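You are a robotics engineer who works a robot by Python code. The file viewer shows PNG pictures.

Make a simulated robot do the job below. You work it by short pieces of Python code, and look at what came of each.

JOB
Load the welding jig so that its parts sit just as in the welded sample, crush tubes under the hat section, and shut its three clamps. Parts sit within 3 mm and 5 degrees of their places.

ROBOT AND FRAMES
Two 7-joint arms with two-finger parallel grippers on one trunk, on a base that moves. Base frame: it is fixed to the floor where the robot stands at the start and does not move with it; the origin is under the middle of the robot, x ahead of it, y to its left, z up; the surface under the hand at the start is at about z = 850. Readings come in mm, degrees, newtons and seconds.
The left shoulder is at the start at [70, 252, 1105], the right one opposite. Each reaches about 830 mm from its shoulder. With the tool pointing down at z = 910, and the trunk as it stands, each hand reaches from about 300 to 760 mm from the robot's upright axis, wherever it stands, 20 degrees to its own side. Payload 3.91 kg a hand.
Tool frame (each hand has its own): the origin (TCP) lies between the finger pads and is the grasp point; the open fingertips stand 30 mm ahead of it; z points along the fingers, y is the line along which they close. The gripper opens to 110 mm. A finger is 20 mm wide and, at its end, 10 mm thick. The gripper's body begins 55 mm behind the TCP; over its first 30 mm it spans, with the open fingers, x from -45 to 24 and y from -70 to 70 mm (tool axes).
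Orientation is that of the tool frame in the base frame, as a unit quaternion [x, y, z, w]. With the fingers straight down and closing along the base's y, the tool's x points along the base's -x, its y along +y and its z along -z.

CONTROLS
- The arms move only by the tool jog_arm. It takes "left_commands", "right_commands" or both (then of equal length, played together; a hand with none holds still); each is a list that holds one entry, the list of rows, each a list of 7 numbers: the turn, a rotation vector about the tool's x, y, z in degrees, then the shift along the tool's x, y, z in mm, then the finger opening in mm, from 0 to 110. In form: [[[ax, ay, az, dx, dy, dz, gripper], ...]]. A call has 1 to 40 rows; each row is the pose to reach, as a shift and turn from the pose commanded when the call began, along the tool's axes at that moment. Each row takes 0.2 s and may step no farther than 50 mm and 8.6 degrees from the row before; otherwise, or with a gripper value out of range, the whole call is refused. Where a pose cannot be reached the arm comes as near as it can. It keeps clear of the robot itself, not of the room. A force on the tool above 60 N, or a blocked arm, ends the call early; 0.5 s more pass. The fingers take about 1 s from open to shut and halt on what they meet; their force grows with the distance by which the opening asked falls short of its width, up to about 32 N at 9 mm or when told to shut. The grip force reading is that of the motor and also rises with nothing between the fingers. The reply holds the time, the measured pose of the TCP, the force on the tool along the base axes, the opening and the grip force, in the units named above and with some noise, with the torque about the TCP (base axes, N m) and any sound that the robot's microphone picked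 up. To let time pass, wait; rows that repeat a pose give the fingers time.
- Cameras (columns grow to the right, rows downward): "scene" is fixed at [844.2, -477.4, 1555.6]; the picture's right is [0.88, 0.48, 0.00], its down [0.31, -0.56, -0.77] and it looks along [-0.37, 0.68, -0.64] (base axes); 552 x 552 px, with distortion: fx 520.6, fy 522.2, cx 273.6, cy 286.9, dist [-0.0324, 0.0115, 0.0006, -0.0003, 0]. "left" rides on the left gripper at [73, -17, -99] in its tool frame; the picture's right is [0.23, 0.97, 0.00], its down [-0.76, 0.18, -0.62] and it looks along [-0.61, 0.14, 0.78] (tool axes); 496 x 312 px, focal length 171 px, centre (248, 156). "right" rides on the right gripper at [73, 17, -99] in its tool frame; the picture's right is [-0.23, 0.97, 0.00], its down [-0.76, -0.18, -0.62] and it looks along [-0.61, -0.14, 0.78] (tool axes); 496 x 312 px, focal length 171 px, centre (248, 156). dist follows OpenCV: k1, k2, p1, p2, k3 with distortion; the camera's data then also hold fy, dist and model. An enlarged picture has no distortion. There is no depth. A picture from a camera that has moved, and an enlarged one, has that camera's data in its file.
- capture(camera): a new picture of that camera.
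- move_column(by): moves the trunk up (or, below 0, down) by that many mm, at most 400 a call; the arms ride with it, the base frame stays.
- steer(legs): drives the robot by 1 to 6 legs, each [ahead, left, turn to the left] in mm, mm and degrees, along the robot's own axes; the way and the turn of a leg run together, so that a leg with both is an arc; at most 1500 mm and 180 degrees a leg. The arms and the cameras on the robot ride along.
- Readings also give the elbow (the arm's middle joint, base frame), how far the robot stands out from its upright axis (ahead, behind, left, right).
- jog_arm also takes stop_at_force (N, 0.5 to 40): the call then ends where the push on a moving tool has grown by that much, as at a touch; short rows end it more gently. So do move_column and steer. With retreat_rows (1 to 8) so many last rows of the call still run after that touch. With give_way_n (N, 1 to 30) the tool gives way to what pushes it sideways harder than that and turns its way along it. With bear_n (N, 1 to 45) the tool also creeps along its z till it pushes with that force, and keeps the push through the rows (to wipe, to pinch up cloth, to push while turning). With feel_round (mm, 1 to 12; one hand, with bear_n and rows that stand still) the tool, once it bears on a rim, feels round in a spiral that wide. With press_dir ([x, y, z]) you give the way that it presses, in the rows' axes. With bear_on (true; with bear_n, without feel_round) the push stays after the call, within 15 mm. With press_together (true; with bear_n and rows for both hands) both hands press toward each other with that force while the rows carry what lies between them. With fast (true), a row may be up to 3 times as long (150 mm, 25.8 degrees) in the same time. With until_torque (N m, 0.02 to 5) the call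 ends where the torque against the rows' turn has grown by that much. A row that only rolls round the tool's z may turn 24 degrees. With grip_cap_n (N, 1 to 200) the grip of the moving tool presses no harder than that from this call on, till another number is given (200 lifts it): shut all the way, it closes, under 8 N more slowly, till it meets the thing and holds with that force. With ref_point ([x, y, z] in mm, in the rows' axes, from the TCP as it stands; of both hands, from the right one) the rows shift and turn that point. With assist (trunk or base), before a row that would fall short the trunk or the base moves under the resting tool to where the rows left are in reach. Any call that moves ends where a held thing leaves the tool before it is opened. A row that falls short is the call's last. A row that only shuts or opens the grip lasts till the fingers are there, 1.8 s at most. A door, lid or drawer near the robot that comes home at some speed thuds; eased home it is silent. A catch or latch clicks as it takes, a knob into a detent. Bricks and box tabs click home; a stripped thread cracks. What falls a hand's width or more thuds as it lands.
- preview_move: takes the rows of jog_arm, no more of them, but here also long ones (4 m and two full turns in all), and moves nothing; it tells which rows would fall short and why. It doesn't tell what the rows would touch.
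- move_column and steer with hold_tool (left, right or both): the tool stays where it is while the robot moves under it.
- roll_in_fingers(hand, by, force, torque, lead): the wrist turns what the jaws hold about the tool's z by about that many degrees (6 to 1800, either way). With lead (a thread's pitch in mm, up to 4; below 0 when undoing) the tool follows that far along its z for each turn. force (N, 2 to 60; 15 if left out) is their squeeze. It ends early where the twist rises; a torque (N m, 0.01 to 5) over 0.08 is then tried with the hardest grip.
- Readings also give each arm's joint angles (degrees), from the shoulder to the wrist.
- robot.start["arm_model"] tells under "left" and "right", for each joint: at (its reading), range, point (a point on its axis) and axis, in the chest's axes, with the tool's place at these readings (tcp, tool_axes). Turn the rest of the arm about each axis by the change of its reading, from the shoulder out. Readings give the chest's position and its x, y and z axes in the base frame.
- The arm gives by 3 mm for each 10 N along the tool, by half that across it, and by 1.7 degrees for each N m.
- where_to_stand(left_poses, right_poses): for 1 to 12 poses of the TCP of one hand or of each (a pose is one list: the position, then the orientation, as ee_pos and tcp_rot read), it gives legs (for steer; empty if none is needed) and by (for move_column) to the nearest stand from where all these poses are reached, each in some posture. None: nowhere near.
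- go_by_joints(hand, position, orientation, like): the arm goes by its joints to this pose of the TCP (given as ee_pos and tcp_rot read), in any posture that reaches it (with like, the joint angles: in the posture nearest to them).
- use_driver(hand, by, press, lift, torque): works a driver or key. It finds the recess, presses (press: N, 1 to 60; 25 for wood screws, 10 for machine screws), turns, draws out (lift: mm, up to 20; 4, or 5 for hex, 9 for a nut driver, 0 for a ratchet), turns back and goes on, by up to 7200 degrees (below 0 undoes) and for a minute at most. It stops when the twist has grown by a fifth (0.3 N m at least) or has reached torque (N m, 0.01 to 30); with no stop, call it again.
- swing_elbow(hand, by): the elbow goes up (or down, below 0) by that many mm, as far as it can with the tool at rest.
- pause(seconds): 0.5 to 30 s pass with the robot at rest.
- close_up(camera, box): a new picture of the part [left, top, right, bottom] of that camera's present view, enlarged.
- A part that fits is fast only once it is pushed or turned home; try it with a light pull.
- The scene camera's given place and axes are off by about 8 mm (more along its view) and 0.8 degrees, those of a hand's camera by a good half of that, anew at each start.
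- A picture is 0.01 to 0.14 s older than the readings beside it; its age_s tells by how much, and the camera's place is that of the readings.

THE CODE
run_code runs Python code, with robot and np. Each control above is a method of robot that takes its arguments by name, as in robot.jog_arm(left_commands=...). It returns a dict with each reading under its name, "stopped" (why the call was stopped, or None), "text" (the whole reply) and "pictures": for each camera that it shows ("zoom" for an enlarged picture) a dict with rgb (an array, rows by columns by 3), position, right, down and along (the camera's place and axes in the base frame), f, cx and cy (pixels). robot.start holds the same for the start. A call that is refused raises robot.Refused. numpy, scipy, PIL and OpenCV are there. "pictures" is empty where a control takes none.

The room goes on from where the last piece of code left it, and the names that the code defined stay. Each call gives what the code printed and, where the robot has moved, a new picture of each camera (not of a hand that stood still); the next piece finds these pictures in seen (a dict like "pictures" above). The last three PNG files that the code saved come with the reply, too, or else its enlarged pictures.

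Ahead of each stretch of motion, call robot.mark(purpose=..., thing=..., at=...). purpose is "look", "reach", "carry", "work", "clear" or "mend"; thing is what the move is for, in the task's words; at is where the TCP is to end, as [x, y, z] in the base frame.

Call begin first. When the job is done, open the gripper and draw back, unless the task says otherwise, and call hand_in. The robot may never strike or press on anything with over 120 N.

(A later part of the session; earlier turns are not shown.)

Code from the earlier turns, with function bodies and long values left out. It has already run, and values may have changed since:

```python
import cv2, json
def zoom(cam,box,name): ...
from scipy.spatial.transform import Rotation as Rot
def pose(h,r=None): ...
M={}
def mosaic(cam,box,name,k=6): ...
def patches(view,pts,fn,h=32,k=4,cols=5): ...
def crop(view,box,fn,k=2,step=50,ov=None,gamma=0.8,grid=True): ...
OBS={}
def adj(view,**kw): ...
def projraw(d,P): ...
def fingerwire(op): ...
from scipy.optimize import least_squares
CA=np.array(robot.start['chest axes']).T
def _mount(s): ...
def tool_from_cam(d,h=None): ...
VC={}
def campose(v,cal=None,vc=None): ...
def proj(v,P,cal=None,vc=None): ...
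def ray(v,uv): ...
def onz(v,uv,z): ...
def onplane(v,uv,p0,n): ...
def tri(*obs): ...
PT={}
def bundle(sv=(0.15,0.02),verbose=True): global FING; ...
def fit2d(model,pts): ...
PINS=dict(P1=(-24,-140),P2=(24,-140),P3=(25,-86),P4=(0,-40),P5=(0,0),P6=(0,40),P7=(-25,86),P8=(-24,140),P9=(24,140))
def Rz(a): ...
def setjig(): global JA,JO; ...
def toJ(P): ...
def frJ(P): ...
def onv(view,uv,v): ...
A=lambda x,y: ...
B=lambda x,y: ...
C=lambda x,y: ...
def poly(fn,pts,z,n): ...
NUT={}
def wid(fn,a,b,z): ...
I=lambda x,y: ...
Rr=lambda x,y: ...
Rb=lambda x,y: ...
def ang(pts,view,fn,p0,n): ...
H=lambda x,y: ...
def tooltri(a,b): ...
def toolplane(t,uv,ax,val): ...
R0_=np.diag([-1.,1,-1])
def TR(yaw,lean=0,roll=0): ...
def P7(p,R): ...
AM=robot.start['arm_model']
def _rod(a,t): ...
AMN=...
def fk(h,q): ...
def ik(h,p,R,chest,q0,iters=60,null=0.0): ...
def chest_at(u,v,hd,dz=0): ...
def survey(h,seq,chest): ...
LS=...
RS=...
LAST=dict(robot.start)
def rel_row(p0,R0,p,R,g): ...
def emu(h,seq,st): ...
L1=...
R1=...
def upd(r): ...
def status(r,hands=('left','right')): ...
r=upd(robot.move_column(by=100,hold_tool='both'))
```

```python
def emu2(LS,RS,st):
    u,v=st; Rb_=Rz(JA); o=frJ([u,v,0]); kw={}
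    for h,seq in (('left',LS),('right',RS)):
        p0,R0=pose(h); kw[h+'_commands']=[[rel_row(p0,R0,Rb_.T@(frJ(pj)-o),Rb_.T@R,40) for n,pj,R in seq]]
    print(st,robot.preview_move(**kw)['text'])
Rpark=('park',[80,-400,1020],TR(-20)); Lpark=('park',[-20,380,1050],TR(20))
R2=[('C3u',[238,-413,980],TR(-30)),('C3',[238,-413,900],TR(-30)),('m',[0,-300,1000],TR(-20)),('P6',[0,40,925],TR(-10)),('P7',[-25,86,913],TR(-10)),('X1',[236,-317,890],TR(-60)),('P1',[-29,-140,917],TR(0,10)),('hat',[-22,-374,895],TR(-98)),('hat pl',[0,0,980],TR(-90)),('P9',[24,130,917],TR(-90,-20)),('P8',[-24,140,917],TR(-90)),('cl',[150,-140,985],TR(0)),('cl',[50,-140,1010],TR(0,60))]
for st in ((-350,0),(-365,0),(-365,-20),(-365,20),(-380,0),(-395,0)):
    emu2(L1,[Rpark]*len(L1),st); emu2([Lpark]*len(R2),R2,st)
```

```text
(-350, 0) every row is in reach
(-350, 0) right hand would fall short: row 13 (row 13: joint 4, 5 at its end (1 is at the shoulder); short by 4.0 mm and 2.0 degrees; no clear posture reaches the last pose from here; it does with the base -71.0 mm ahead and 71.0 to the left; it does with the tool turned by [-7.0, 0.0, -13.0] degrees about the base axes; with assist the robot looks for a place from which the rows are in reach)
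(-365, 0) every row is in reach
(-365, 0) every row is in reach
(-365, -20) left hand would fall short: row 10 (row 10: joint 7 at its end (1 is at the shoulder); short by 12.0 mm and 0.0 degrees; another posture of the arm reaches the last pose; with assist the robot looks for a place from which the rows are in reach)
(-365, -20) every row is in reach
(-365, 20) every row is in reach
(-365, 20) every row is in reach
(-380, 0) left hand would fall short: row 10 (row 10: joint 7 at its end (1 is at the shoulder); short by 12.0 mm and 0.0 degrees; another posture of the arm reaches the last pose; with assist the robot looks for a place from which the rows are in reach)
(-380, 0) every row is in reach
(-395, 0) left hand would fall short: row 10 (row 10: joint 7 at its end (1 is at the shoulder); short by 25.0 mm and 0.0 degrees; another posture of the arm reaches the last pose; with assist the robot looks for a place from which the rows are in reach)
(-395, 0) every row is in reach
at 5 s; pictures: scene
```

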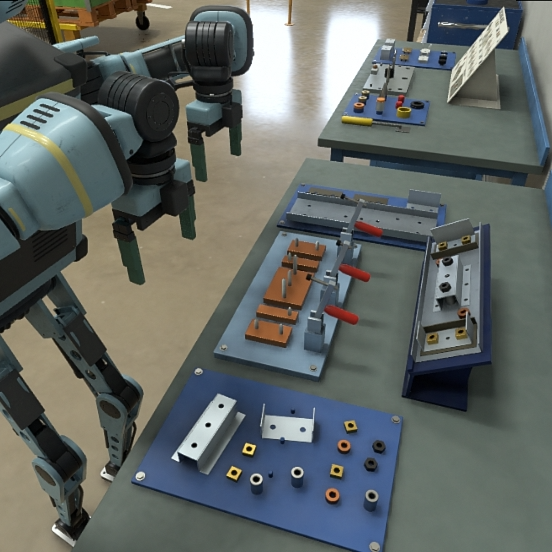

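```python
x,y,hd=LAST['robot x, y, heading']; tgt=frJ([-368,18,0]); th=JA-hd
d=Rz(-(hd+th/2))@(tgt-[x,y,0]); d/=np.sinc(np.radians(th/2)/np.pi)
print(tgt,d,th)
r=upd(robot.steer(legs=[[float(d[0]),float(d[1]),float(th)]])); print(r['text']); status(r)
print(toJ(LAST['robot x, y, heading']))
```

```text
[122.69 223.07   0.  ] [143.75 209.7    0.  ] 10.195099419026873
time_s: 8.1
left_ee_pos: [404.9, 548.7, 1142.8]
left_tcp_rot: [-0.089, 0.996, 0.0, 0.0]
left_contact_force: [0.1, -0.3, -0.3]
left_ft_torque: [-0.01, 0.02, 0.0]
left_opening: 110.0
left_finger_force: 0.0
left_joint angles: [120.5, 64.7, -81.1, 130.9, -71.5, 101.9, -111.3]
left_elbow: [226.4, 785.1, 1260.9]
right_ee_pos: [552.3, 273.9, 1153.3]
right_tcp_rot: [-0.089, 0.996, 0.001, 0.0]
right_contact_force: [0.2, -0.5, 0.5]
right_ft_torque: [-0.02, 0.02, 0.02]
right_opening: 110.0
right_finger_force: 0.1
right_joint angles: [115.8, 15.8, -78.8, 95.8, -80.1, 102.5, -98.1]
right_elbow: [533.1, -27.1, 1271.3]
trunk travel left (down, up): [-471.0, 44.0]
robot x, y, heading: [123.9, 215.4, 10.4]
stands out: [477.0, 280.0, 607.0, 377.0]
chest position: [140.2, 222.7, 1220.9]
chest axes: [[0.9409, 0.1687, -0.2938], [-0.1767, 0.9843, -0.0005], [0.2891, 0.0523, 0.9559]]
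left J [ -32.14  287.95 1142.8 ] ypr [-0.08  0.    0.  ] F [0.1, -0.3, -0.3] None T [-0.01, 0.02, 0.0] open 110.0 0.0 
     q [120.5, 64.7, -81.1, 130.9, -71.5, 101.9, -111.3] elbowJ [-166.  552. 1261.]
right J [  63.77   -8.77 1153.3 ] ypr [-0.08 -0.01  0.11] F [0.2, -0.5, 0.5] None T [-0.02, 0.02, 0.02] open 110.0 0.1 
     q [115.8, 15.8, -78.8, 95.8, -80.1, 102.5, -98.1] elbowJ [  -9. -301. 1271.]
[-368.18   10.24   10.4 ]
at 8 s; pictures: scene, right, left
```

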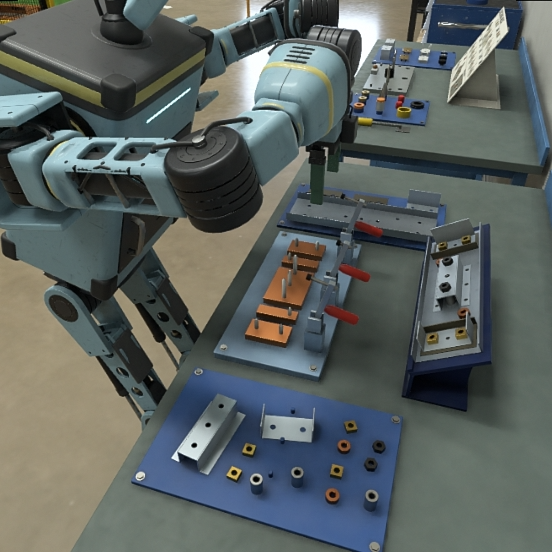

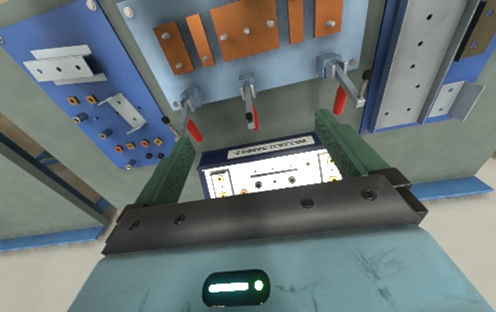

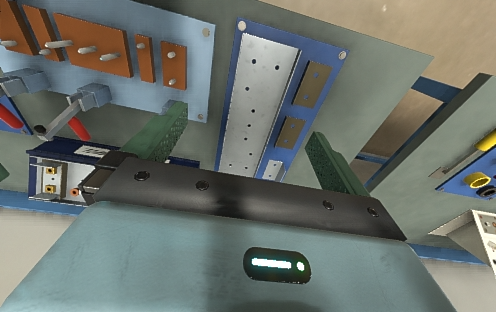

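```python
def snap(h,name,box=(0,0,496,215)):
    d,_=mosaic(h,list(box),name); d['tp'],d['tR']=pose(h); d['open']=LAST[h+'_opening']
    pc,Rc=tool_from_cam(d)
    print(name,'reading - camera-based tool (J axes):',(d['tp']-pc)@Rz(JA),'tool axes',(d['tp']-pc)@Rc,np.degrees(Rot.from_matrix(d['tR']@Rc.T).as_rotvec())@Rz(JA))
    return d
snap('left','L1'); snap('right','R1')
def pred(v,ks): return {k:tuple(proj(v,PT[k])[0]) for k in ks}
OBS['L1']=pred('L1',['Jc','Jd','T2a','T2b','P2','P3','P4','P5','P6','P7','P8','P9','K1','K2','K3','K4','K5','K6','K7','K8','K9','D1a','D1b','D2a','D2b','La','Lb'])
OBS['R1']=pred('R1',['T1a','T1c','Ja','Jb','P1','P2','P3','P4','P5','P6','P9','H1','H2','H3','N1','N2','N3','N4','C1','C2','C3','R1','R2','X1','X2','U1','U2','K4','K5','K6','K7','K8','K9','La','Lb'])
patches('L1',OBS['L1'],'a.png',h=30,cols=6); patches('R1',OBS['R1'],'b.png',h=30,cols=6)
crop('R1',(900,250,2250,1250),'c.png',k=1.1,step=100,gamma=1.2)
```

```text
L1 reading - camera-based tool (J axes): [ 0.19  1.72 -1.6 ] tool axes [-0.18  1.72  1.6 ] [-0.02 -0.01  0.03]
R1 reading - camera-based tool (J axes): [ 0.24 -0.26  1.3 ] tool axes [-0.24 -0.26 -1.3 ] [ 0.18 -0.1   0.15]
at 8 s; pictures: a.png, b.png, c.png
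```

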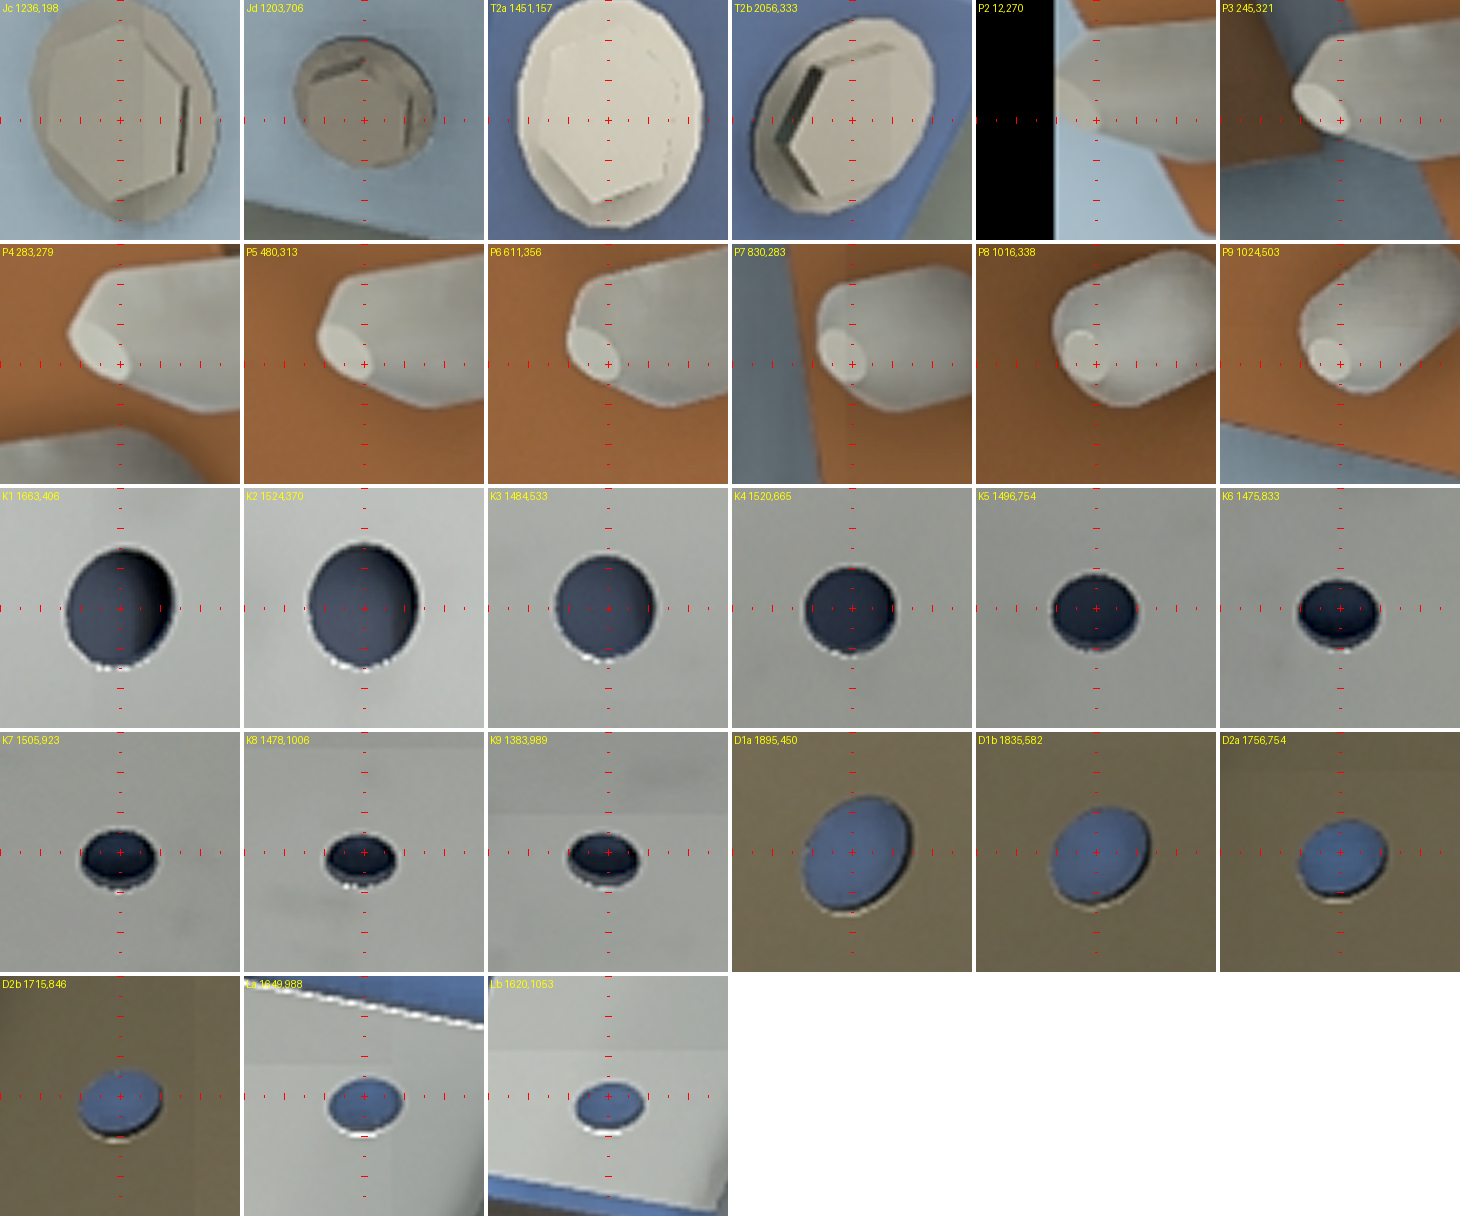

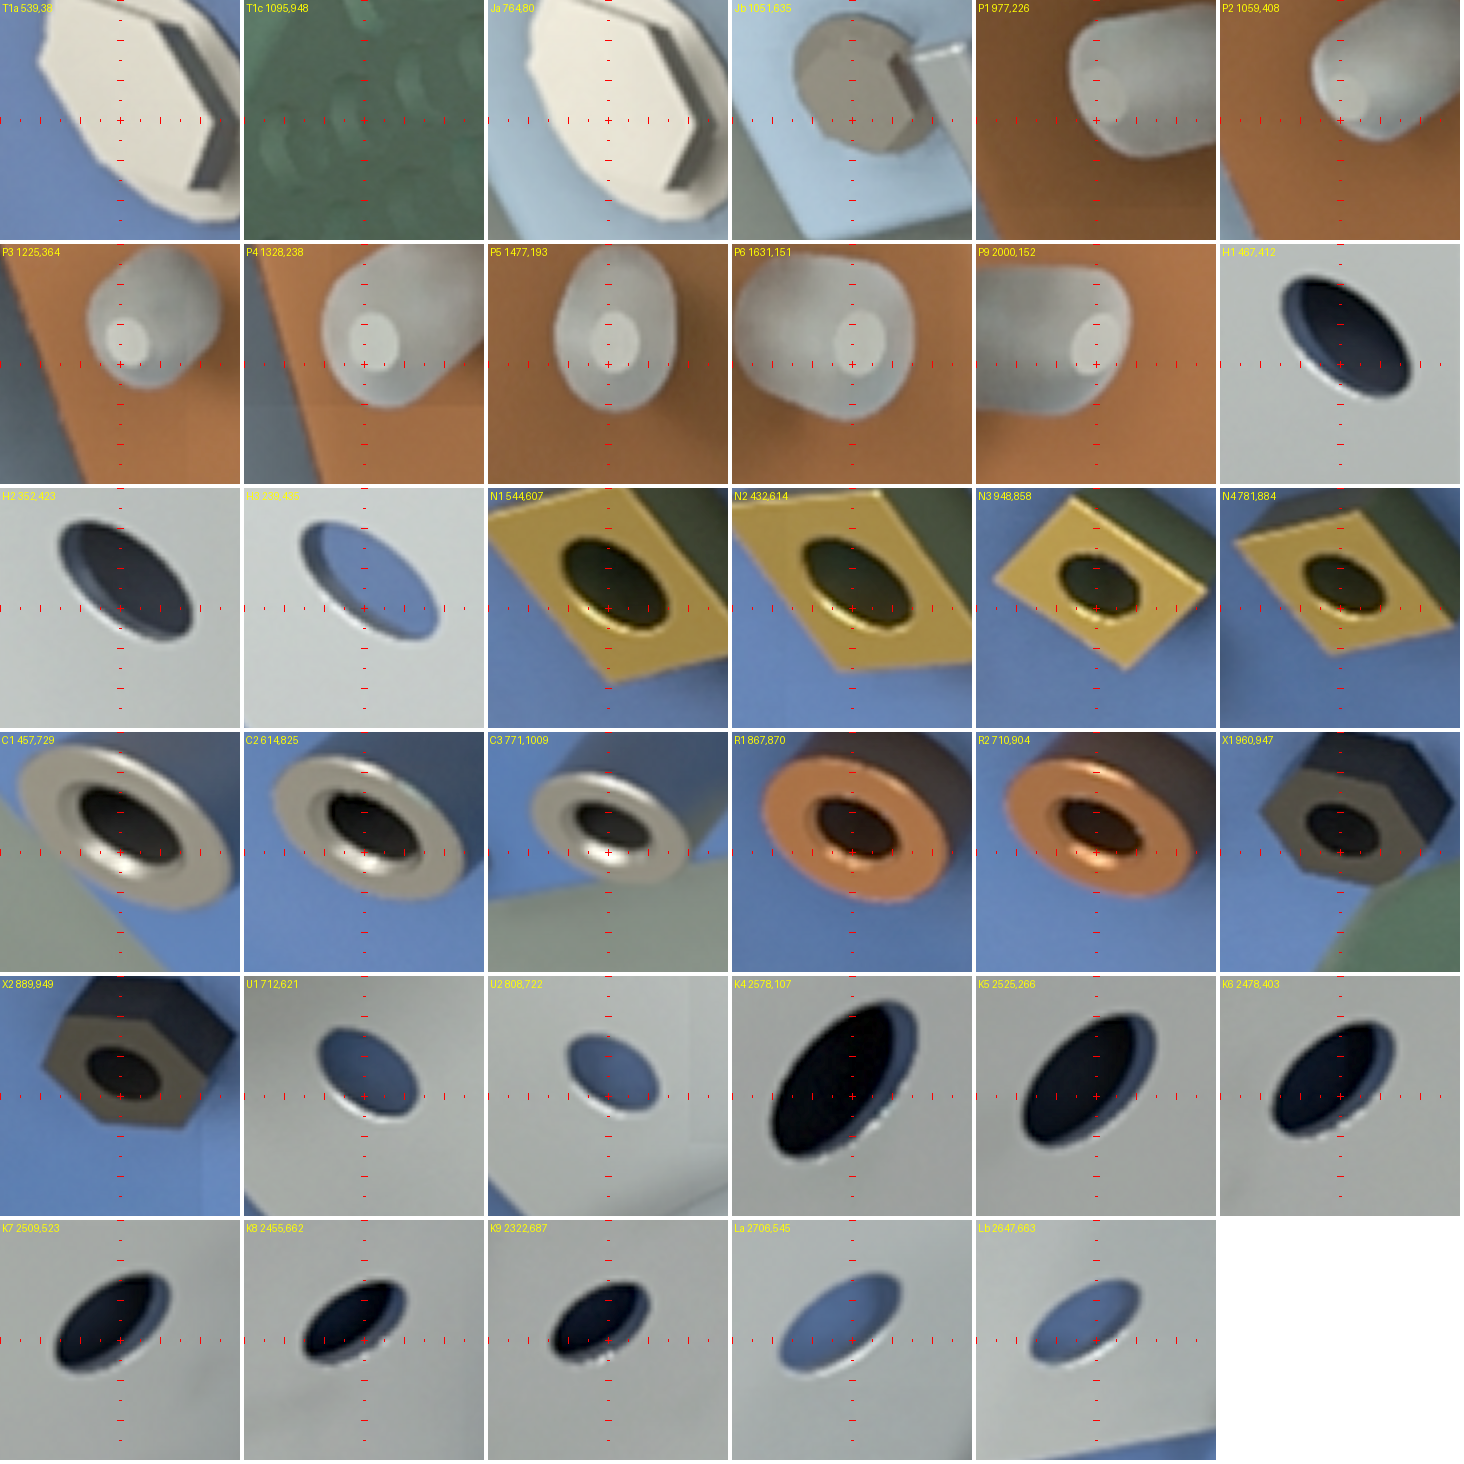

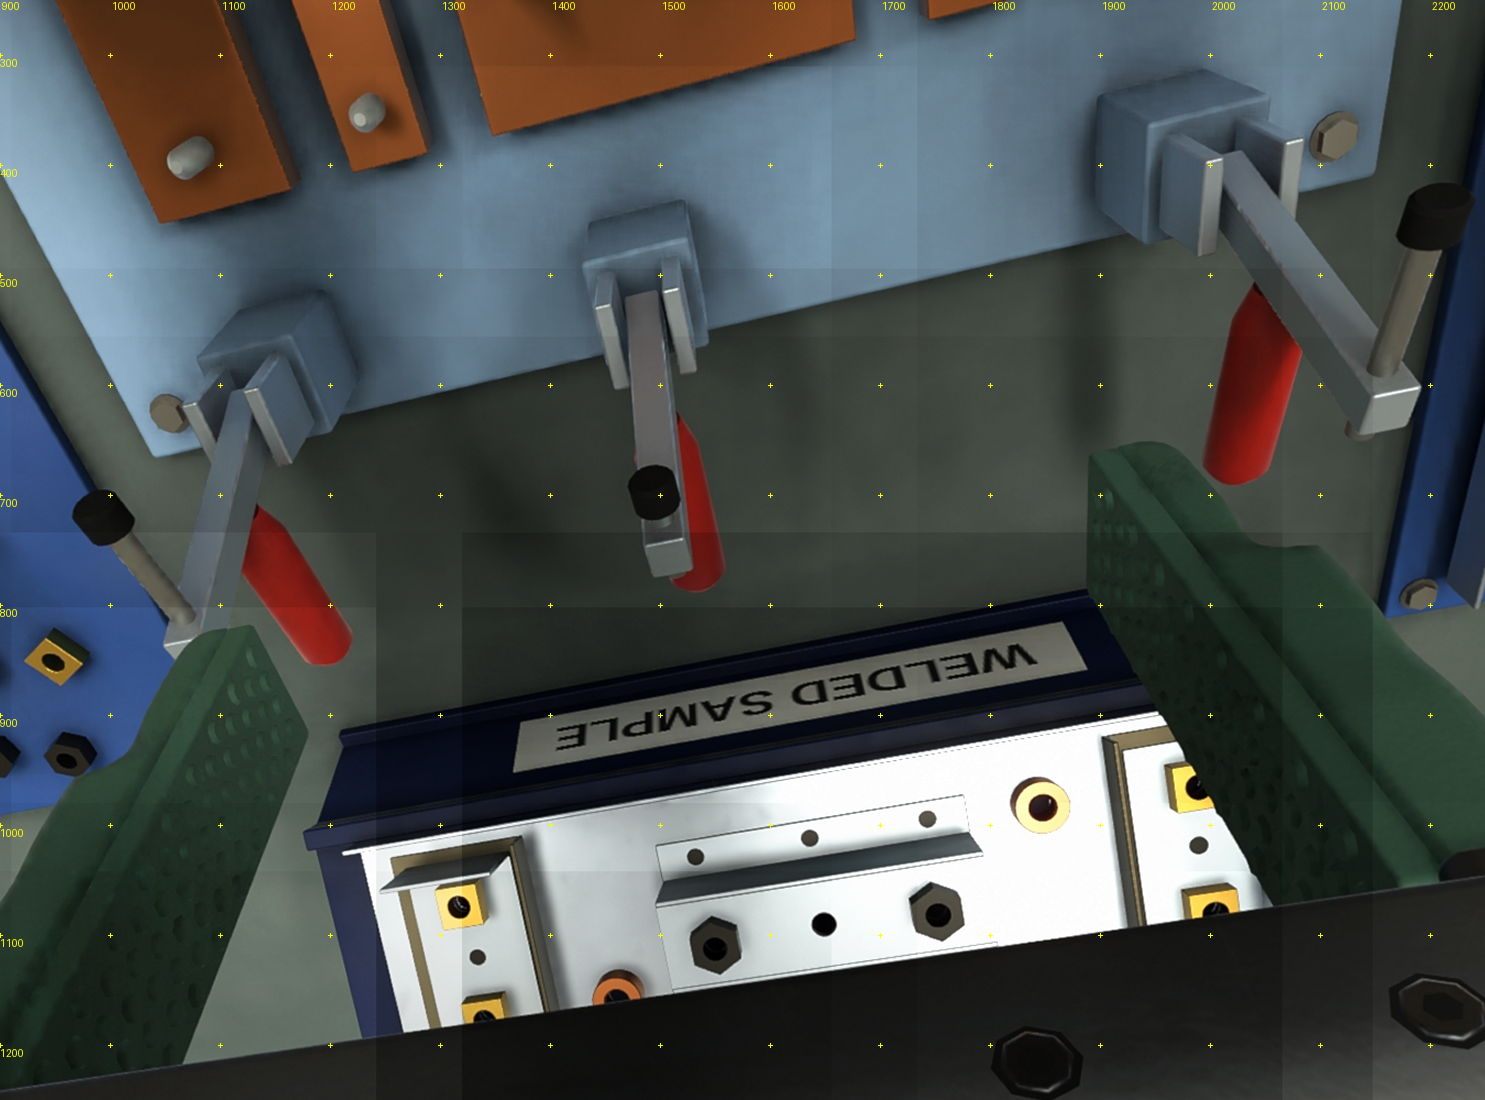

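```python
def setpx(view,cols=6,S=244,k=4,**kw):
    names=list(OBS[view]); new={}
    for n,(x,y) in kw.items():
        i=names.index(n); u,v=OBS[view][n]
        new[n]=(u+(x-(S-4)/2-S*(i%cols))/k, v+(y-(S-4)/2-S*(i//cols))/k)
    OBS[view]=new
setpx('L1',Jc=(115,112),T2a=(607,114),T2b=(856,124),P3=(1321,109),P4=(100,351),P5=(346,353),P6=(594,354),P7=(842,355),P8=(1084,357),P9=(1329,359),K1=(120,608),K2=(363,606),K3=(605,607),K4=(850,610),K5=(1094,612),K6=(1338,614),K7=(119,859),K8=(361,861),K9=(603,860),D1a=(857,855),D1b=(1100,858),D2a=(1343,860.5),D2b=(121,1105),La=(365,1107),Lb=(609,1108))
setpx('R1',T1a=(128,92),Ja=(611,96),P1=(1101,96),P2=(1346,98),P3=(127,342),P4=(374,342),P5=(616,343),P6=(860,343),P9=(1096,345),H1=(1346,338),H2=(126,582),H3=(370,581),N1=(615,586),N2=(857,585),N3=(1099,588),N4=(1343,586),C1=(125,828),C2=(367,828),C3=(610,829),R1=(856,830),R2=(1100,828),X1=(1341,831),X2=(123,1075),U1=(368,1075),U2=(612,1074),K4=(844,1080),K5=(1089,1081),K6=(1333,1079),K7=(112,1322),K8=(355,1322),K9=(600,1323),La=(841,1323),Lb=(1086,1323))
r=upd(robot.pause(seconds=0.5)); status(r); print(r['chest position'],r['robot x, y, heading'],r['time_s'])
def camtool(h):
    p=robot.capture(camera=h)['pictures'][h]
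    d=dict(pos=p['position'],R=Rot.from_matrix(np.array([p['right'],p['down'],p['along']]).T).as_matrix(),cam=h)
    return tool_from_cam(d)
for h,v in (('left','L1'),('right','R1')):
    pc,Rc=camtool(h); p,R=pose(h); print(h,(p-pc)@Rc,np.degrees(Rot.from_matrix(Rc.T@R).as_rotvec()),pc-tool_from_cam(M[v])[0])
bundle(sv=(0.7,0.1),verbose=False); setjig()
print([toJ(PT[k]) for k in ('P1','P9','P4','K1','K9','C3','T1a')])
```

```text
left J [ -32.18  287.76 1143.  ] ypr [-0.08  0.    0.  ] F [-0.7, -0.7, 0.1] [-0.07, 0.23, 0.05] T [0.03, 0.02, 0.01] open 110.0 0.0 
     q [120.5, 64.7, -81.1, 130.9, -71.5, 101.9, -111.3] elbowJ [-166.  554. 1259.]
right J [  63.74   -8.96 1153.4 ] ypr [-0.08 -0.01  0.11] F [0.7, -0.5, -0.6] [-0.25, 0.03, -0.52] T [0.03, 0.02, 0.0] open 110.0 0.1 
     q [115.8, 15.8, -78.8, 95.8, -80.1, 102.5, -98.1] elbowJ [  -6. -299. 1273.]
[140.2, 222.4, 1220.9] [124.0, 215.6, 10.4] 8.6
left [-0.07  1.73  1.61] [ 0.04  0.   -0.04] [ 0.11 -0.18  0.21]
right [-0.24 -0.28 -1.3 ] [-0.17 -0.1  -0.15] [ 0.   -0.18  0.1 ]
S0 rms 0.21 {}
L0 rms 0.22 {}
R0 rms 0.21 {}
L1 rms 0.13 {}
R1 rms 0.16 {}
{'scene': array([ 7.12,  0.18, -8.29,  0.21,  0.44,  1.03]), 'left': array([-2.67,  3.78, -5.91,  0.08, -0.11, -0.24]), 'right': array([-2.63, -2.64, -5.8 , -0.35,  0.13, -0.3 ])} [ 9.7  55.77 30.03] 
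sd [0.81 0.43 1.29 0.02 0.04 0.04 0.27 0.34 0.51 0.09 0.08 0.07 0.25 0.32 0.5  0.08 0.08 0.07 0.08 0.15 0.3 ]
{'L0': array([-0.46, -0.26,  0.29,  0.05, -0.07, -0.03]), 'R0': array([-0.21,  0.3 , -0.4 , -0.01,  0.05, -0.02]), 'L1': array([ 0.57,  0.42, -0.71, -0.07,  0.07,  0.03]), 'R1': array([-0.09, -0.56,  1.47, -0.02, -0.08,  0.04])}
jig [487.56 271.12   0.  ] 10.297232275508208 0.07807089084101904
[array([ -23.97, -139.97,  902.69]), array([ 24.02, 139.99, 902.68]), array([ -0.01, -40.03, 928.6 ]), array([-45.05, 339.17, 869.53]), array([234.93, 290.95, 869.55]), array([ 237.76, -412.69,  885.87]), array([ -93.94, -255.81,  863.01])]
at 9 s; pictures: scene
```

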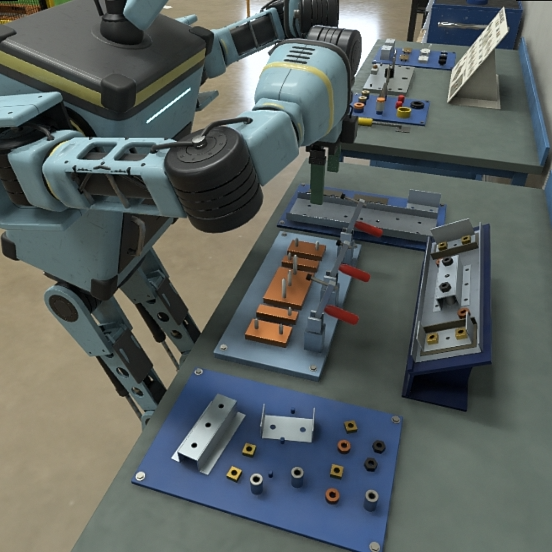

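```python
from scipy.spatial.transform import Slerp
GR={'left':110.,'right':110.}
def traj(h,wps,smooth=0.4,start=None):
    "wps: (posJ,R,grip,speed mm/s); returns list of (p,R,g) every 0.2 s"
    p,R=start or pose(h); P=[p];Rs=[R];G=[GR[h]];T=[0]
    for w in wps:
        q=frJ(w[0]); sp=w[3] if len(w)>3 else 215
        a=np.degrees(Rot.from_matrix(Rs[-1].T@w[1]).magnitude())
        T.append(T[-1]+max(np.linalg.norm(q-P[-1])/sp,a/(40*min(1,sp/150)),0.02)); P.append(q);Rs.append(w[1]);G.append(w[2])
    T=np.array(T);P=np.array(P);sl=Slerp(T,Rot.from_matrix(np.array(Rs)))
    n=int(np.ceil((T[-1]+smooth)/0.2)); out=[]
    for t in np.linspace(0,T[-1]+smooth,n+1)[1:]:
        ts=np.clip(np.linspace(t-smooth,t,21),0,T[-1])
        out.append((np.array([np.interp(ts,T,P[:,i]).mean() for i in range(3)]),sl(ts).mean().as_matrix(),float(np.round(np.interp(ts,T,G).mean(),2))))
    return out
def rows_of(h,tr):
    p0,R0=pose(h); return [rel_row(p0,R0,*t) for t in tr]
def mkcmd(trs):
    n=max(len(t) for t in trs.values())
    return {h+'_commands':[rows_of(h,t+[t[-1]]*(n-len(t)))] for h,t in trs.items()}
def run(trs,quiet=False,**kw):
    cmd=mkcmd(trs)
    pv=robot.preview_move(**cmd)['text']
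    if 'every row is in reach' not in pv: raise RuntimeError(pv)
    r=upd(robot.jog_arm(**cmd,**kw))
    for h,t in trs.items():
        GR[h]=t[-1][2]
        if not quiet: print(h,len(t),'rows; end err',toJ(pose(h)[0])-toJ(t[-1][0]))
    if not quiet or r.get('stopped'): status(r,list(trs))
    return r
# ---- clearance model (jig frame)
def boxpts(lo,hi,s=4):
    g=[np.linspace(a,b,max(2,int(np.ceil(abs(b-a)/s))+1)) for a,b in zip(lo,hi)]
    X=np.stack(np.meshgrid(*g,indexing='ij'),-1); m=np.ones(X.shape[:3],bool); m[1:-1,1:-1,1:-1]=False
    return X[m]
def cylpts(r,z0,z1,s=5):
    a=np.linspace(0,2*np.pi,int(2*np.pi*r/s)+2); return np.array([[r*np.cos(t),r*np.sin(t),z] for z in np.linspace(z0,z1,int(abs(z1-z0)/s)+2) for t in a])
BODY={h:np.r_[boxpts((-24,-56,-75),(24,56,-55)),boxpts((-28,-52,-106),(28,52,-75)),boxpts((-47,-15,-98),(-24,15,-59)),cylpts(36,-150,-106),cylpts(55,-235,-150,8),boxpts((60,s*17-24,-138),(92,s*17+24,-98),5),boxpts((30,s*17-15,-130),(60,s*17+15,-110),5)] for h,s in (('left',-1),('right',1))}
def fingpts(g):
    a=g/2; f=np.r_[boxpts((-10,a,4),(10,a+10,30),3),boxpts((-10,a,-43),(10,a+15,4)),boxpts((-14,a,-70),(14,a+15,-43))]
    return np.r_[f,f*[1,-1,1]]
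OB={}
def obox(n,c,half,z0,z1,yaw=0): OB[n]=('b',np.array([c[0],c[1],(z0+z1)/2]),np.array([half[0],half[1],(z1-z0)/2]),Rz(yaw))
def ocap(n,a,b,r): OB[n]=('c',np.array(a,float),np.array(b,float),r)
def ocyl(n,c,r,z0,z1): OB[n]=('y',np.array([c[0],c[1],(z0+z1)/2]),r,(z1-z0)/2)
def sdist(o,X):
    if o[0]=='c':
        d=o[2]-o[1]; t=np.clip((X-o[1])@d/(d@d),0,1); return np.linalg.norm(X-o[1]-t[:,None]*d,axis=1)-o[3]
    if o[0]=='b': q=np.abs((X-o[1])@o[3])-o[2]
    else: Y=X-o[1]; q=np.c_[np.hypot(Y[:,0],Y[:,1])-o[2],np.abs(Y[:,2])-o[3]]
    return np.linalg.norm(np.maximum(q,0),axis=1)+np.minimum(q.max(1),0)
obox('table',(170,50),(305,600),800,858.4); obox('jig',(15,0),(95,205),850,866.3); obox('blocks',(0,0),(40,162),866,880.2)
OB['sample']=('b',np.array([312,0,950.]),np.array([75,202,22.]),Rot.from_euler('y',-30,degrees=True).as_matrix()); obox('sample2',(312,0),(56,200),850,935); obox('sample3',(305,0),(45,165),935,1005)
CLV=[-140,-18,140]
for i,v in enumerate(CLV):
    obox(f'post{i}',(88,v),(16,16),866,913); obox(f'cheek{i}',(88,v),(12,13),913,943)
    ocap(f'bar{i}',(88,v,928),(112,v,1017),7); ocap(f'spin{i}',(124,v,1009),((73,v,1023) if i!=1 else (98,v,1016)),9); ocap(f'hand{i}',(110,v,962),(153,v,950),10.5)
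for k in PINS: ocyl(k,PINS[k],4,880,PT[k][2])
for k,r_ in dict(N1=11.8,N2=11.8,N3=11.8,N4=11.8,C1=9,C2=9,C3=9,R1=10,R2=10,X1=10,X2=10).items(): ocyl(k,toJ(PT[k]),r_,858,PT[k][2])
for i,p in enumerate([(628.3,2.2,0),(639,-57.1,0),(649.6,-116.1,0)]): ocyl(f'peg{i}',toJ(p),3.7,858,867.6)
obox('hat',toJ(PT['H2']),(18,60),858,888.5,-8.1); obox('hatf',toJ(PT['H2']),(33,60),858,860.4,-8.1); obox('U',toJ((PT['U1']+PT['U2'])/2),(41,22),858,890,11)
obox('chan',(95,315.1),(180,55),858,869.5); obox('chanA',(95,369.1),(180,1),858,887.5); obox('chanB',(95,261.1),(180,1),858,887.5)
obox('D1',(-25,398.3),(46,1),858,874.3); obox('D2',(99,397.2),(46,1),858,874.3); obox('L',(235,443.2),(40,1),858,900.5)
def clear(h,tr,skip=(),held=None,top=4):
    res={}
    full=[(*pose(h),GR[h])]+list(tr); st=[]
    for a,b in zip(full[:-1],full[1:]):
        sl=Slerp([0,1],Rot.from_matrix([a[1],b[1]]))
        for s in (1/3,2/3,1): st.append((a[0]+(b[0]-a[0])*s,sl(s).as_matrix(),a[2]+(b[2]-a[2])*s))
    for i,(p,R,g) in enumerate(st):
        if held is not None: g=max(g,LAST[h+'_opening'])
        sets={'fing':fingpts(g),'body':BODY[h]}
        if held is not None and i>=6: sets['held']=held
        for sn,pts in sets.items():
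            X=toJ(p+pts@R.T); c=X.mean(0)[None]; rad=np.linalg.norm(X-c,axis=1).max()
            for n,o in OB.items():
                if n in skip or sdist(o,c)[0]>rad+30: continue
                d=sdist(o,X).min()
                if d<res.get((sn,n),(1e9,))[0]: res[(sn,n)]=(d,i//3+1)
    print('clear',h,len(tr),'rows:',', '.join(f'{k[0]}-{k[1]} {v[0]:.1f}@{v[1]}' for k,v in sorted(res.items(),key=lambda z:z[1][0])[:top]))
    return min([v[0] for v in res.values()]+[99])
o,a,e=fit2d([(-140,24),(-140,-24),(-86,-25),(-40,0),(0,0),(40,0),(86,25),(140,24),(140,-24)],[toJ(PT['K%d'%i]) for i in range(1,10)]); print('channel',o,a,np.abs(e).max())
tl=traj('left',[([o[0]-10,o[1]+48,990],TR(0),24),([o[0],o[1]+54,928],TR(0),22,150)])
c1=toJ(PT['C1'])
tr=traj('right',[([50,-230,1120],TR(0),70),([c1[0],c1[1],1000],TR(0),34)])
assert clear('left',tl)>5 and clear('right',tr)>5
robot.mark(purpose='reach',thing='channel on the left tray',at=frJ([o[0],o[1]+54,901]).tolist())
r=run({'left':tl,'right':tr})
```

```text
channel [ 94.95 315.04] -0.02703863968622742 0.09436713239273331
clear left 9 rows: fing-chanA 14.5@9, fing-D2 24.5@9, fing-chan 28.5@9, fing-table 39.6@9
clear right 13 rows: 
left 9 rows; end err [ 0.5  -2.21 -0.2 ]
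right 13 rows; end err [-1.81 -1.12  0.6 ]
left J [ 95.45 366.83 927.8 ] ypr [-0.08  0.12 -0.1 ] F [-0.9, 0.2, -0.7] None T [0.0, 0.0, 0.0] open 22.8 0.0 
     q [97.2, 61.7, -93.8, 102.2, -97.3, 78.8, -138.5] elbowJ [-149.  545. 1181.]
right J [  75.61 -437.18 1000.6 ] ypr [-0.08  0.11  0.01] F [0.7, 0.2, -0.6] None T [-0.01, -0.02, -0.02] open 35.8 0.1 
     q [99.3, 73.7, -84.7, 100.8, -92.7, 88.4, -153.1] elbowJ [-210. -549. 1198.]
NOTE ["left joints allow a turn about the tool's z of: [30.0, -310.0]", "right joints allow a turn about the tool's z of: [320.0, -20.0]"]
at 12 s; pictures: scene, right, left
```

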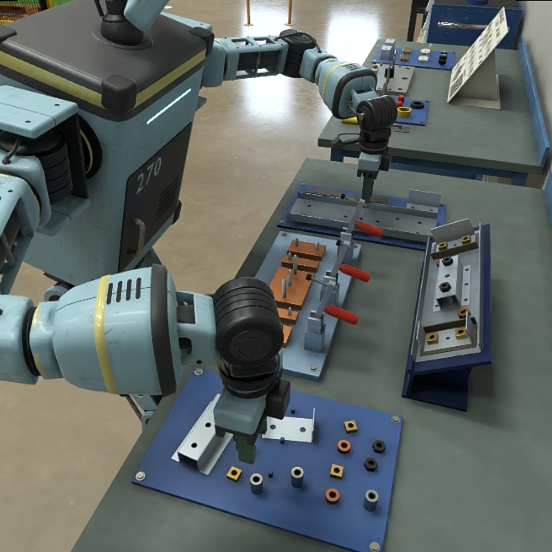

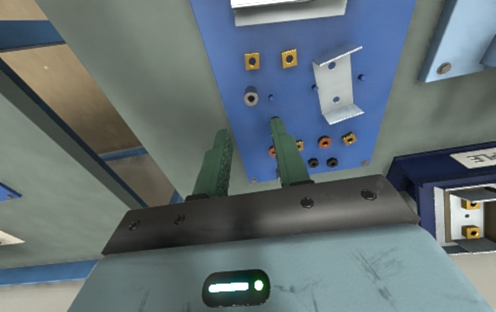

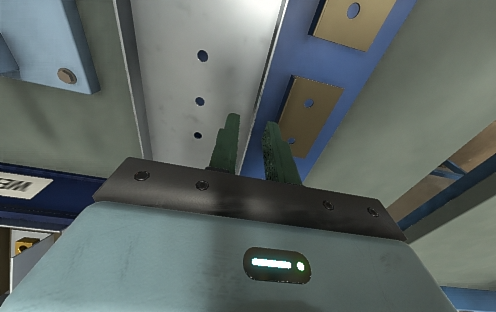

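```python
from scipy.ndimage import map_coordinates, gaussian_filter
def circ(r,c=(0,0),n=60):
    a=np.linspace(0,2*np.pi,n,endpoint=False); N=np.c_[np.cos(a),np.sin(a)]; return np.c_[N*r+c,N]
def seg(a,b,n=16,trim=0.08):
    a=np.array(a,float);b=np.array(b,float); d=(b-a)/np.linalg.norm(b-a); t=np.linspace(trim,1-trim,n)[:,None]
    return np.c_[a+(b-a)*t,np.tile([d[1],-d[0]],(n,1))]
def ngon(af,n,yaw):
    r=af/2/np.cos(np.pi/n); a=np.radians(yaw)+np.pi/n+np.arange(n+1)*2*np.pi/n; V_=r*np.c_[np.cos(a),np.sin(a)]
    return np.vstack([seg(V_[i],V_[i+1],80//n) for i in range(n)])
def rect_img(v,cJ,half,res=0.1,Rp=None):
    g=np.arange(-half,half+1e-6,res); X,Y=np.meshgrid(g,g)
    L=np.c_[X.ravel(),Y.ravel(),np.zeros(X.size)]
    if Rp is not None: L=L@Rp.T
    uv=proj(v,frJ(L+cJ)).reshape(*X.shape,2).astype(np.float32)-0.5
    return cv2.remap(M[v]['rgb'],uv[...,0],uv[...,1],cv2.INTER_CUBIC,borderMode=cv2.BORDER_REPLICATE)
def find_shape(v,cJ,shape,search=4,Rp=None,sig=1.6):
    res=0.1; half=np.ceil(np.abs(shape[:,:2]).max()+search+1.5)
    im=np.sqrt(rect_img(v,np.array(cJ,float),half,res,Rp).astype(np.float32)+5)
    gx=gaussian_filter(im,(sig,sig,0),order=(0,1,0)); gy=gaussian_filter(im,(sig,sig,0),order=(1,0,0))
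    Jxx,Jxy,Jyy=(gx*gx).sum(2),(gx*gy).sum(2),(gy*gy).sum(2)
    def score(O):
        x=(O[:,None,0]+shape[None,:,0]+half)/res; y=(O[:,None,1]+shape[None,:,1]+half)/res
        a,b,c=[map_coordinates(Jm,[y,x],order=1) for Jm in (Jxx,Jxy,Jyy)]
        nn=a*shape[:,2]**2+2*b*shape[:,2]*shape[:,3]+c*shape[:,3]**2
        e=np.sqrt(np.maximum(nn,0))-np.sqrt(np.maximum(a+c-nn,0))
        return np.sqrt(np.maximum(e,0)).mean(1)
    g=np.arange(-search,search+.01,0.15); O=np.stack(np.meshgrid(g,g),-1).reshape(-1,2); s=score(O); b=O[s.argmax()]
    g=np.arange(-.2,.21,0.02); O=b+np.stack(np.meshgrid(g,g),-1).reshape(-1,2); s=score(O); b=np.r_[O[s.argmax()],0]
    return np.array(cJ,float)+(b if Rp is None else Rp@b),s.max()
def locate(v,feats,search=4,sv=(1.5,0.12),show=True):
    "feats: name -> (centreJ, shape). Refines the view's pose; returns the true tool pose"
    VC.pop(v,None); obs={}
    for n,(c,sh) in feats.items():
        uv=proj(v,frJ(c))[0]; Hh,Ww=M[v]['rgb'].shape[:2]
        if not(20<uv[0]<Ww-20 and 20<uv[1]<Hh-20): continue
        q,s=find_shape(v,c,sh,search)
        if s>0.28: obs[n]=(frJ(c),proj(v,frJ(q))[0],s)
    P=np.array([o[0] for o in obs.values()]); U=np.array([o[1] for o in obs.values()])
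    f=lambda x:np.r_[(proj(v,P,vc={v:x})-U).ravel()/0.7,x/np.repeat(sv,3)]
    s=least_squares(f,np.zeros(6),loss='soft_l1',f_scale=2); s=least_squares(f,s.x,loss='cauchy',f_scale=2); VC[v]=s.x
    e=np.linalg.norm(proj(v,P)-U,axis=1)
    if show: print(v,'corr',s.x[:3]@Rz(JA),s.x[3:]@Rz(JA),' '.join(f'{n}:{z:.1f}px/{obs[n][2]:.2f}' for n,z in zip(obs,e)))
    return truetool(v,show)
def truetool(v,show=True):
    tp,tR=tool_from_cam(M[v]); c0=campose(v,vc={})[0]; x=VC.get(v,np.zeros(6)); Q=Rot.from_rotvec(np.radians(x[3:])).as_matrix()
    tp=c0+x[:3]+Q@(tp-c0); tR=Q@tR
    if show: print('  true tool J',toJ(tp),'minus reading',toJ(tp)-toJ(M[v]['tp']),np.degrees(Rot.from_matrix(tR@M[v]['tR'].T).as_rotvec())@Rz(JA))
    return tp,tR
FE={k:(toJ(PT[k]),circ(4.6 if k[0] in 'KH' else 4.75)) for k in PT if k[0] in 'KDLHU'}
for k in ('N1','N2','N3','N4'): FE[k]=(toJ(PT[k]),np.r_[circ(4.8),ngon(16.65,4,NUT[k][1]-JA)])
for k in ('X1','X2'): FE[k]=(toJ(PT[k]),np.r_[circ(4.6),ngon(17.35,6,NUT[k][1]-JA)])
for k in ('C1','C2','C3'): FE[k]=(toJ(PT[k]),np.r_[circ(5.45),circ(8.6)])
for k in ('R1','R2'): FE[k]=(toJ(PT[k]),np.r_[circ(5.35),circ(9.85)])
sel=lambda *ks:{k:FE[k] for k in ks}
snap('left','L2',(0,0,420,190)); snap('right','R2',(180,0,420,190))
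locate('L2',sel('K4','K5','K6','D1b','D2a')); locate('R2',sel('N1','N2','N3','C1','U1','U2','R1','X1','X2'))
def fw(v,op=None):
    tp,tR=truetool(v,False); return [proj(v,tp+w@tR.T) for w in fingerwire(op if op is not None else M[v]['open'])]
crop('L2',(1100,400,2100,1100),'a.png',k=1,grid=False,ov=fw('L2',22)+[proj('L2',frJ([[40,369.04,887.3],[150,369.04,887.3]]))])
```

```text
L2 reading - camera-based tool (J axes): [-0.04 -0.11  0.45] tool axes [ 0.04 -0.11 -0.45] [ 0.03  0.04 -0.  ]
R2 reading - camera-based tool (J axes): [-1.62 -0.88  0.49] tool axes [ 1.62 -0.88 -0.49] [ 0.13  0.01 -0.1 ]
L2 corr [0.65 0.24 1.13] [ 0.05  0.04 -0.07] K4:0.2px/1.35 K5:0.3px/1.21 K6:0.4px/1.21 D1b:0.2px/1.10 D2a:0.2px/0.84
  true tool J [ 96.08 367.18 928.44] minus reading [0.64 0.35 0.64] [ 0.02  0.   -0.07]
R2 corr [-0.68 -0.85  0.63] [ 0.04 -0.08 -0.13] N1:0.3px/1.12 N2:0.5px/0.98 N3:1.0px/0.84 C1:1.5px/0.72 U1:0.1px/1.13 U2:0.4px/1.07 R1:2.0px/0.56 X1:0.1px/0.71 X2:0.3px/0.70
  true tool J [  76.66 -437.25 1000.83] minus reading [ 1.05 -0.07  0.23] [-0.08 -0.09 -0.02]
at 12 s; pictures: a.png
```

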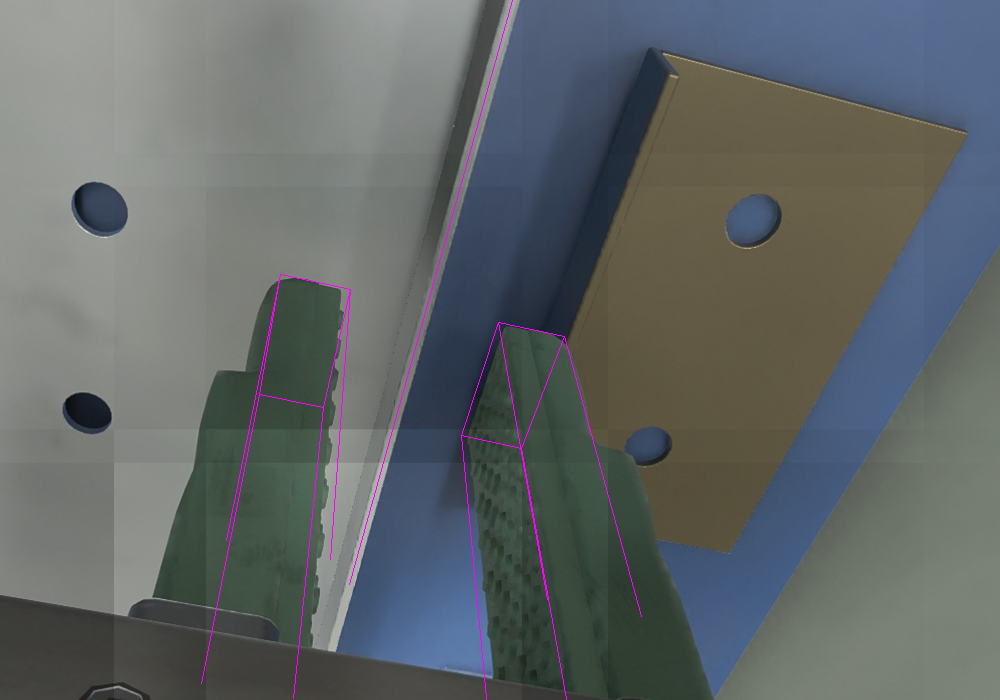

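```python
OFF={'left':np.zeros(3),'right':np.zeros(3)}   # true minus reading, jig axes
def setoff(h,v): OFF[h]=toJ(truetool(v,False)[0])-toJ(M[v]['tp'])
def T(h,wps,**k): return traj(h,[(np.array(w[0],float)-OFF[h],*w[1:]) for w in wps],**k)
def here(h): return toJ(pose(h)[0])+OFF[h]
setoff('left','L2'); setoff('right','R2')
tl=T('left',[([94.95,369.04,901.3],TR(0),22,45)])
tr=T('right',[([c1[0],c1[1],930],TR(0),34,160),([c1[0],c1[1],902],TR(0),34,70)])
clear('left',tl); clear('right',tr)
r=run({'left':tl,'right':tr})
snap('left','L3',(130,0,420,190)); snap('right','R3',(180,0,420,190))
locate('L3',sel('K4','K5','K6','D1b','D2a')); locate('R3',sel('N1','N2','N3','C1','U1','U2','R1'))
setoff('left','L3'); setoff('right','R3'); print(c1)
```

```text
clear left 6 rows: fing-chan 1.2@6, fing-D2 6.5@6, fing-chanA 8.4@3, fing-table 12.3@6
clear right 7 rows: fing-peg2 4.2@7, fing-C1 7.9@5, fing-table 13.4@7, fing-N2 16.9@7
left 6 rows; end err [-0.8   0.93 -1.36]
right 7 rows; end err [ 0.61  0.18 -0.97]
left J [ 93.51 369.62 899.3 ] ypr [ 0.03 -0.25  0.21] F [0.5, 0.3, 0.4] None T [-0.03, 0.0, 0.0] open 22.8 0.1 
     q [94.3, 61.3, -94.7, 101.2, -99.7, 75.5, -138.5] elbowJ [-150.  543. 1172.]
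right J [  76.98 -435.8   900.8 ] ypr [-0.08  0.02 -0.23] F [0.1, 0.2, 0.4] None T [-0.01, -0.03, -0.04] open 35.8 0.2 
     q [88.9, 70.8, -88.1, 96.9, -98.1, 75.6, -153.0] elbowJ [-203. -541. 1173.]
NOTE ["left joints allow a turn about the tool's z of: [30.0, -310.0]", "right joints allow a turn about the tool's z of: [320.0, -20.0]"]
L3 reading - camera-based tool (J axes): [ 0.21 -0.18 -2.75] tool axes [-0.2  -0.18  2.75] [0.13 0.09 0.08]
R3 reading - camera-based tool (J axes): [-0.22 -0.81 -0.51] tool axes [ 0.22 -0.81  0.52] [-0.04 -0.01 -0.09]
L3 corr [ 1.03 -0.11 -0.62] [ 0.03  0.06 -0.08] K4:0.2px/1.41 K5:0.3px/1.32 K6:0.5px/1.35 D1b:0.2px/1.04 D2a:0.3px/0.88
  true tool J [ 94.25 369.65 901.37] minus reading [0.74 0.03 2.07] [-0.1  -0.03 -0.16]
R3 corr [ 0.37 -0.18  0.5 ] [ 0.12  0.   -0.13] N1:0.4px/1.09 N2:0.4px/0.93 C1:1.4px/0.88 U1:0.4px/0.32 U2:0.2px/0.96
  true tool J [  77.52 -435.12  901.77] minus reading [0.55 0.68 0.97] [ 0.16  0.02 -0.04]
[  77.42 -436.06  885.86]
at 13 s; pictures: scene, right, left, 322_zoom.png, 323_zoom.png, 324_zoom.png
```

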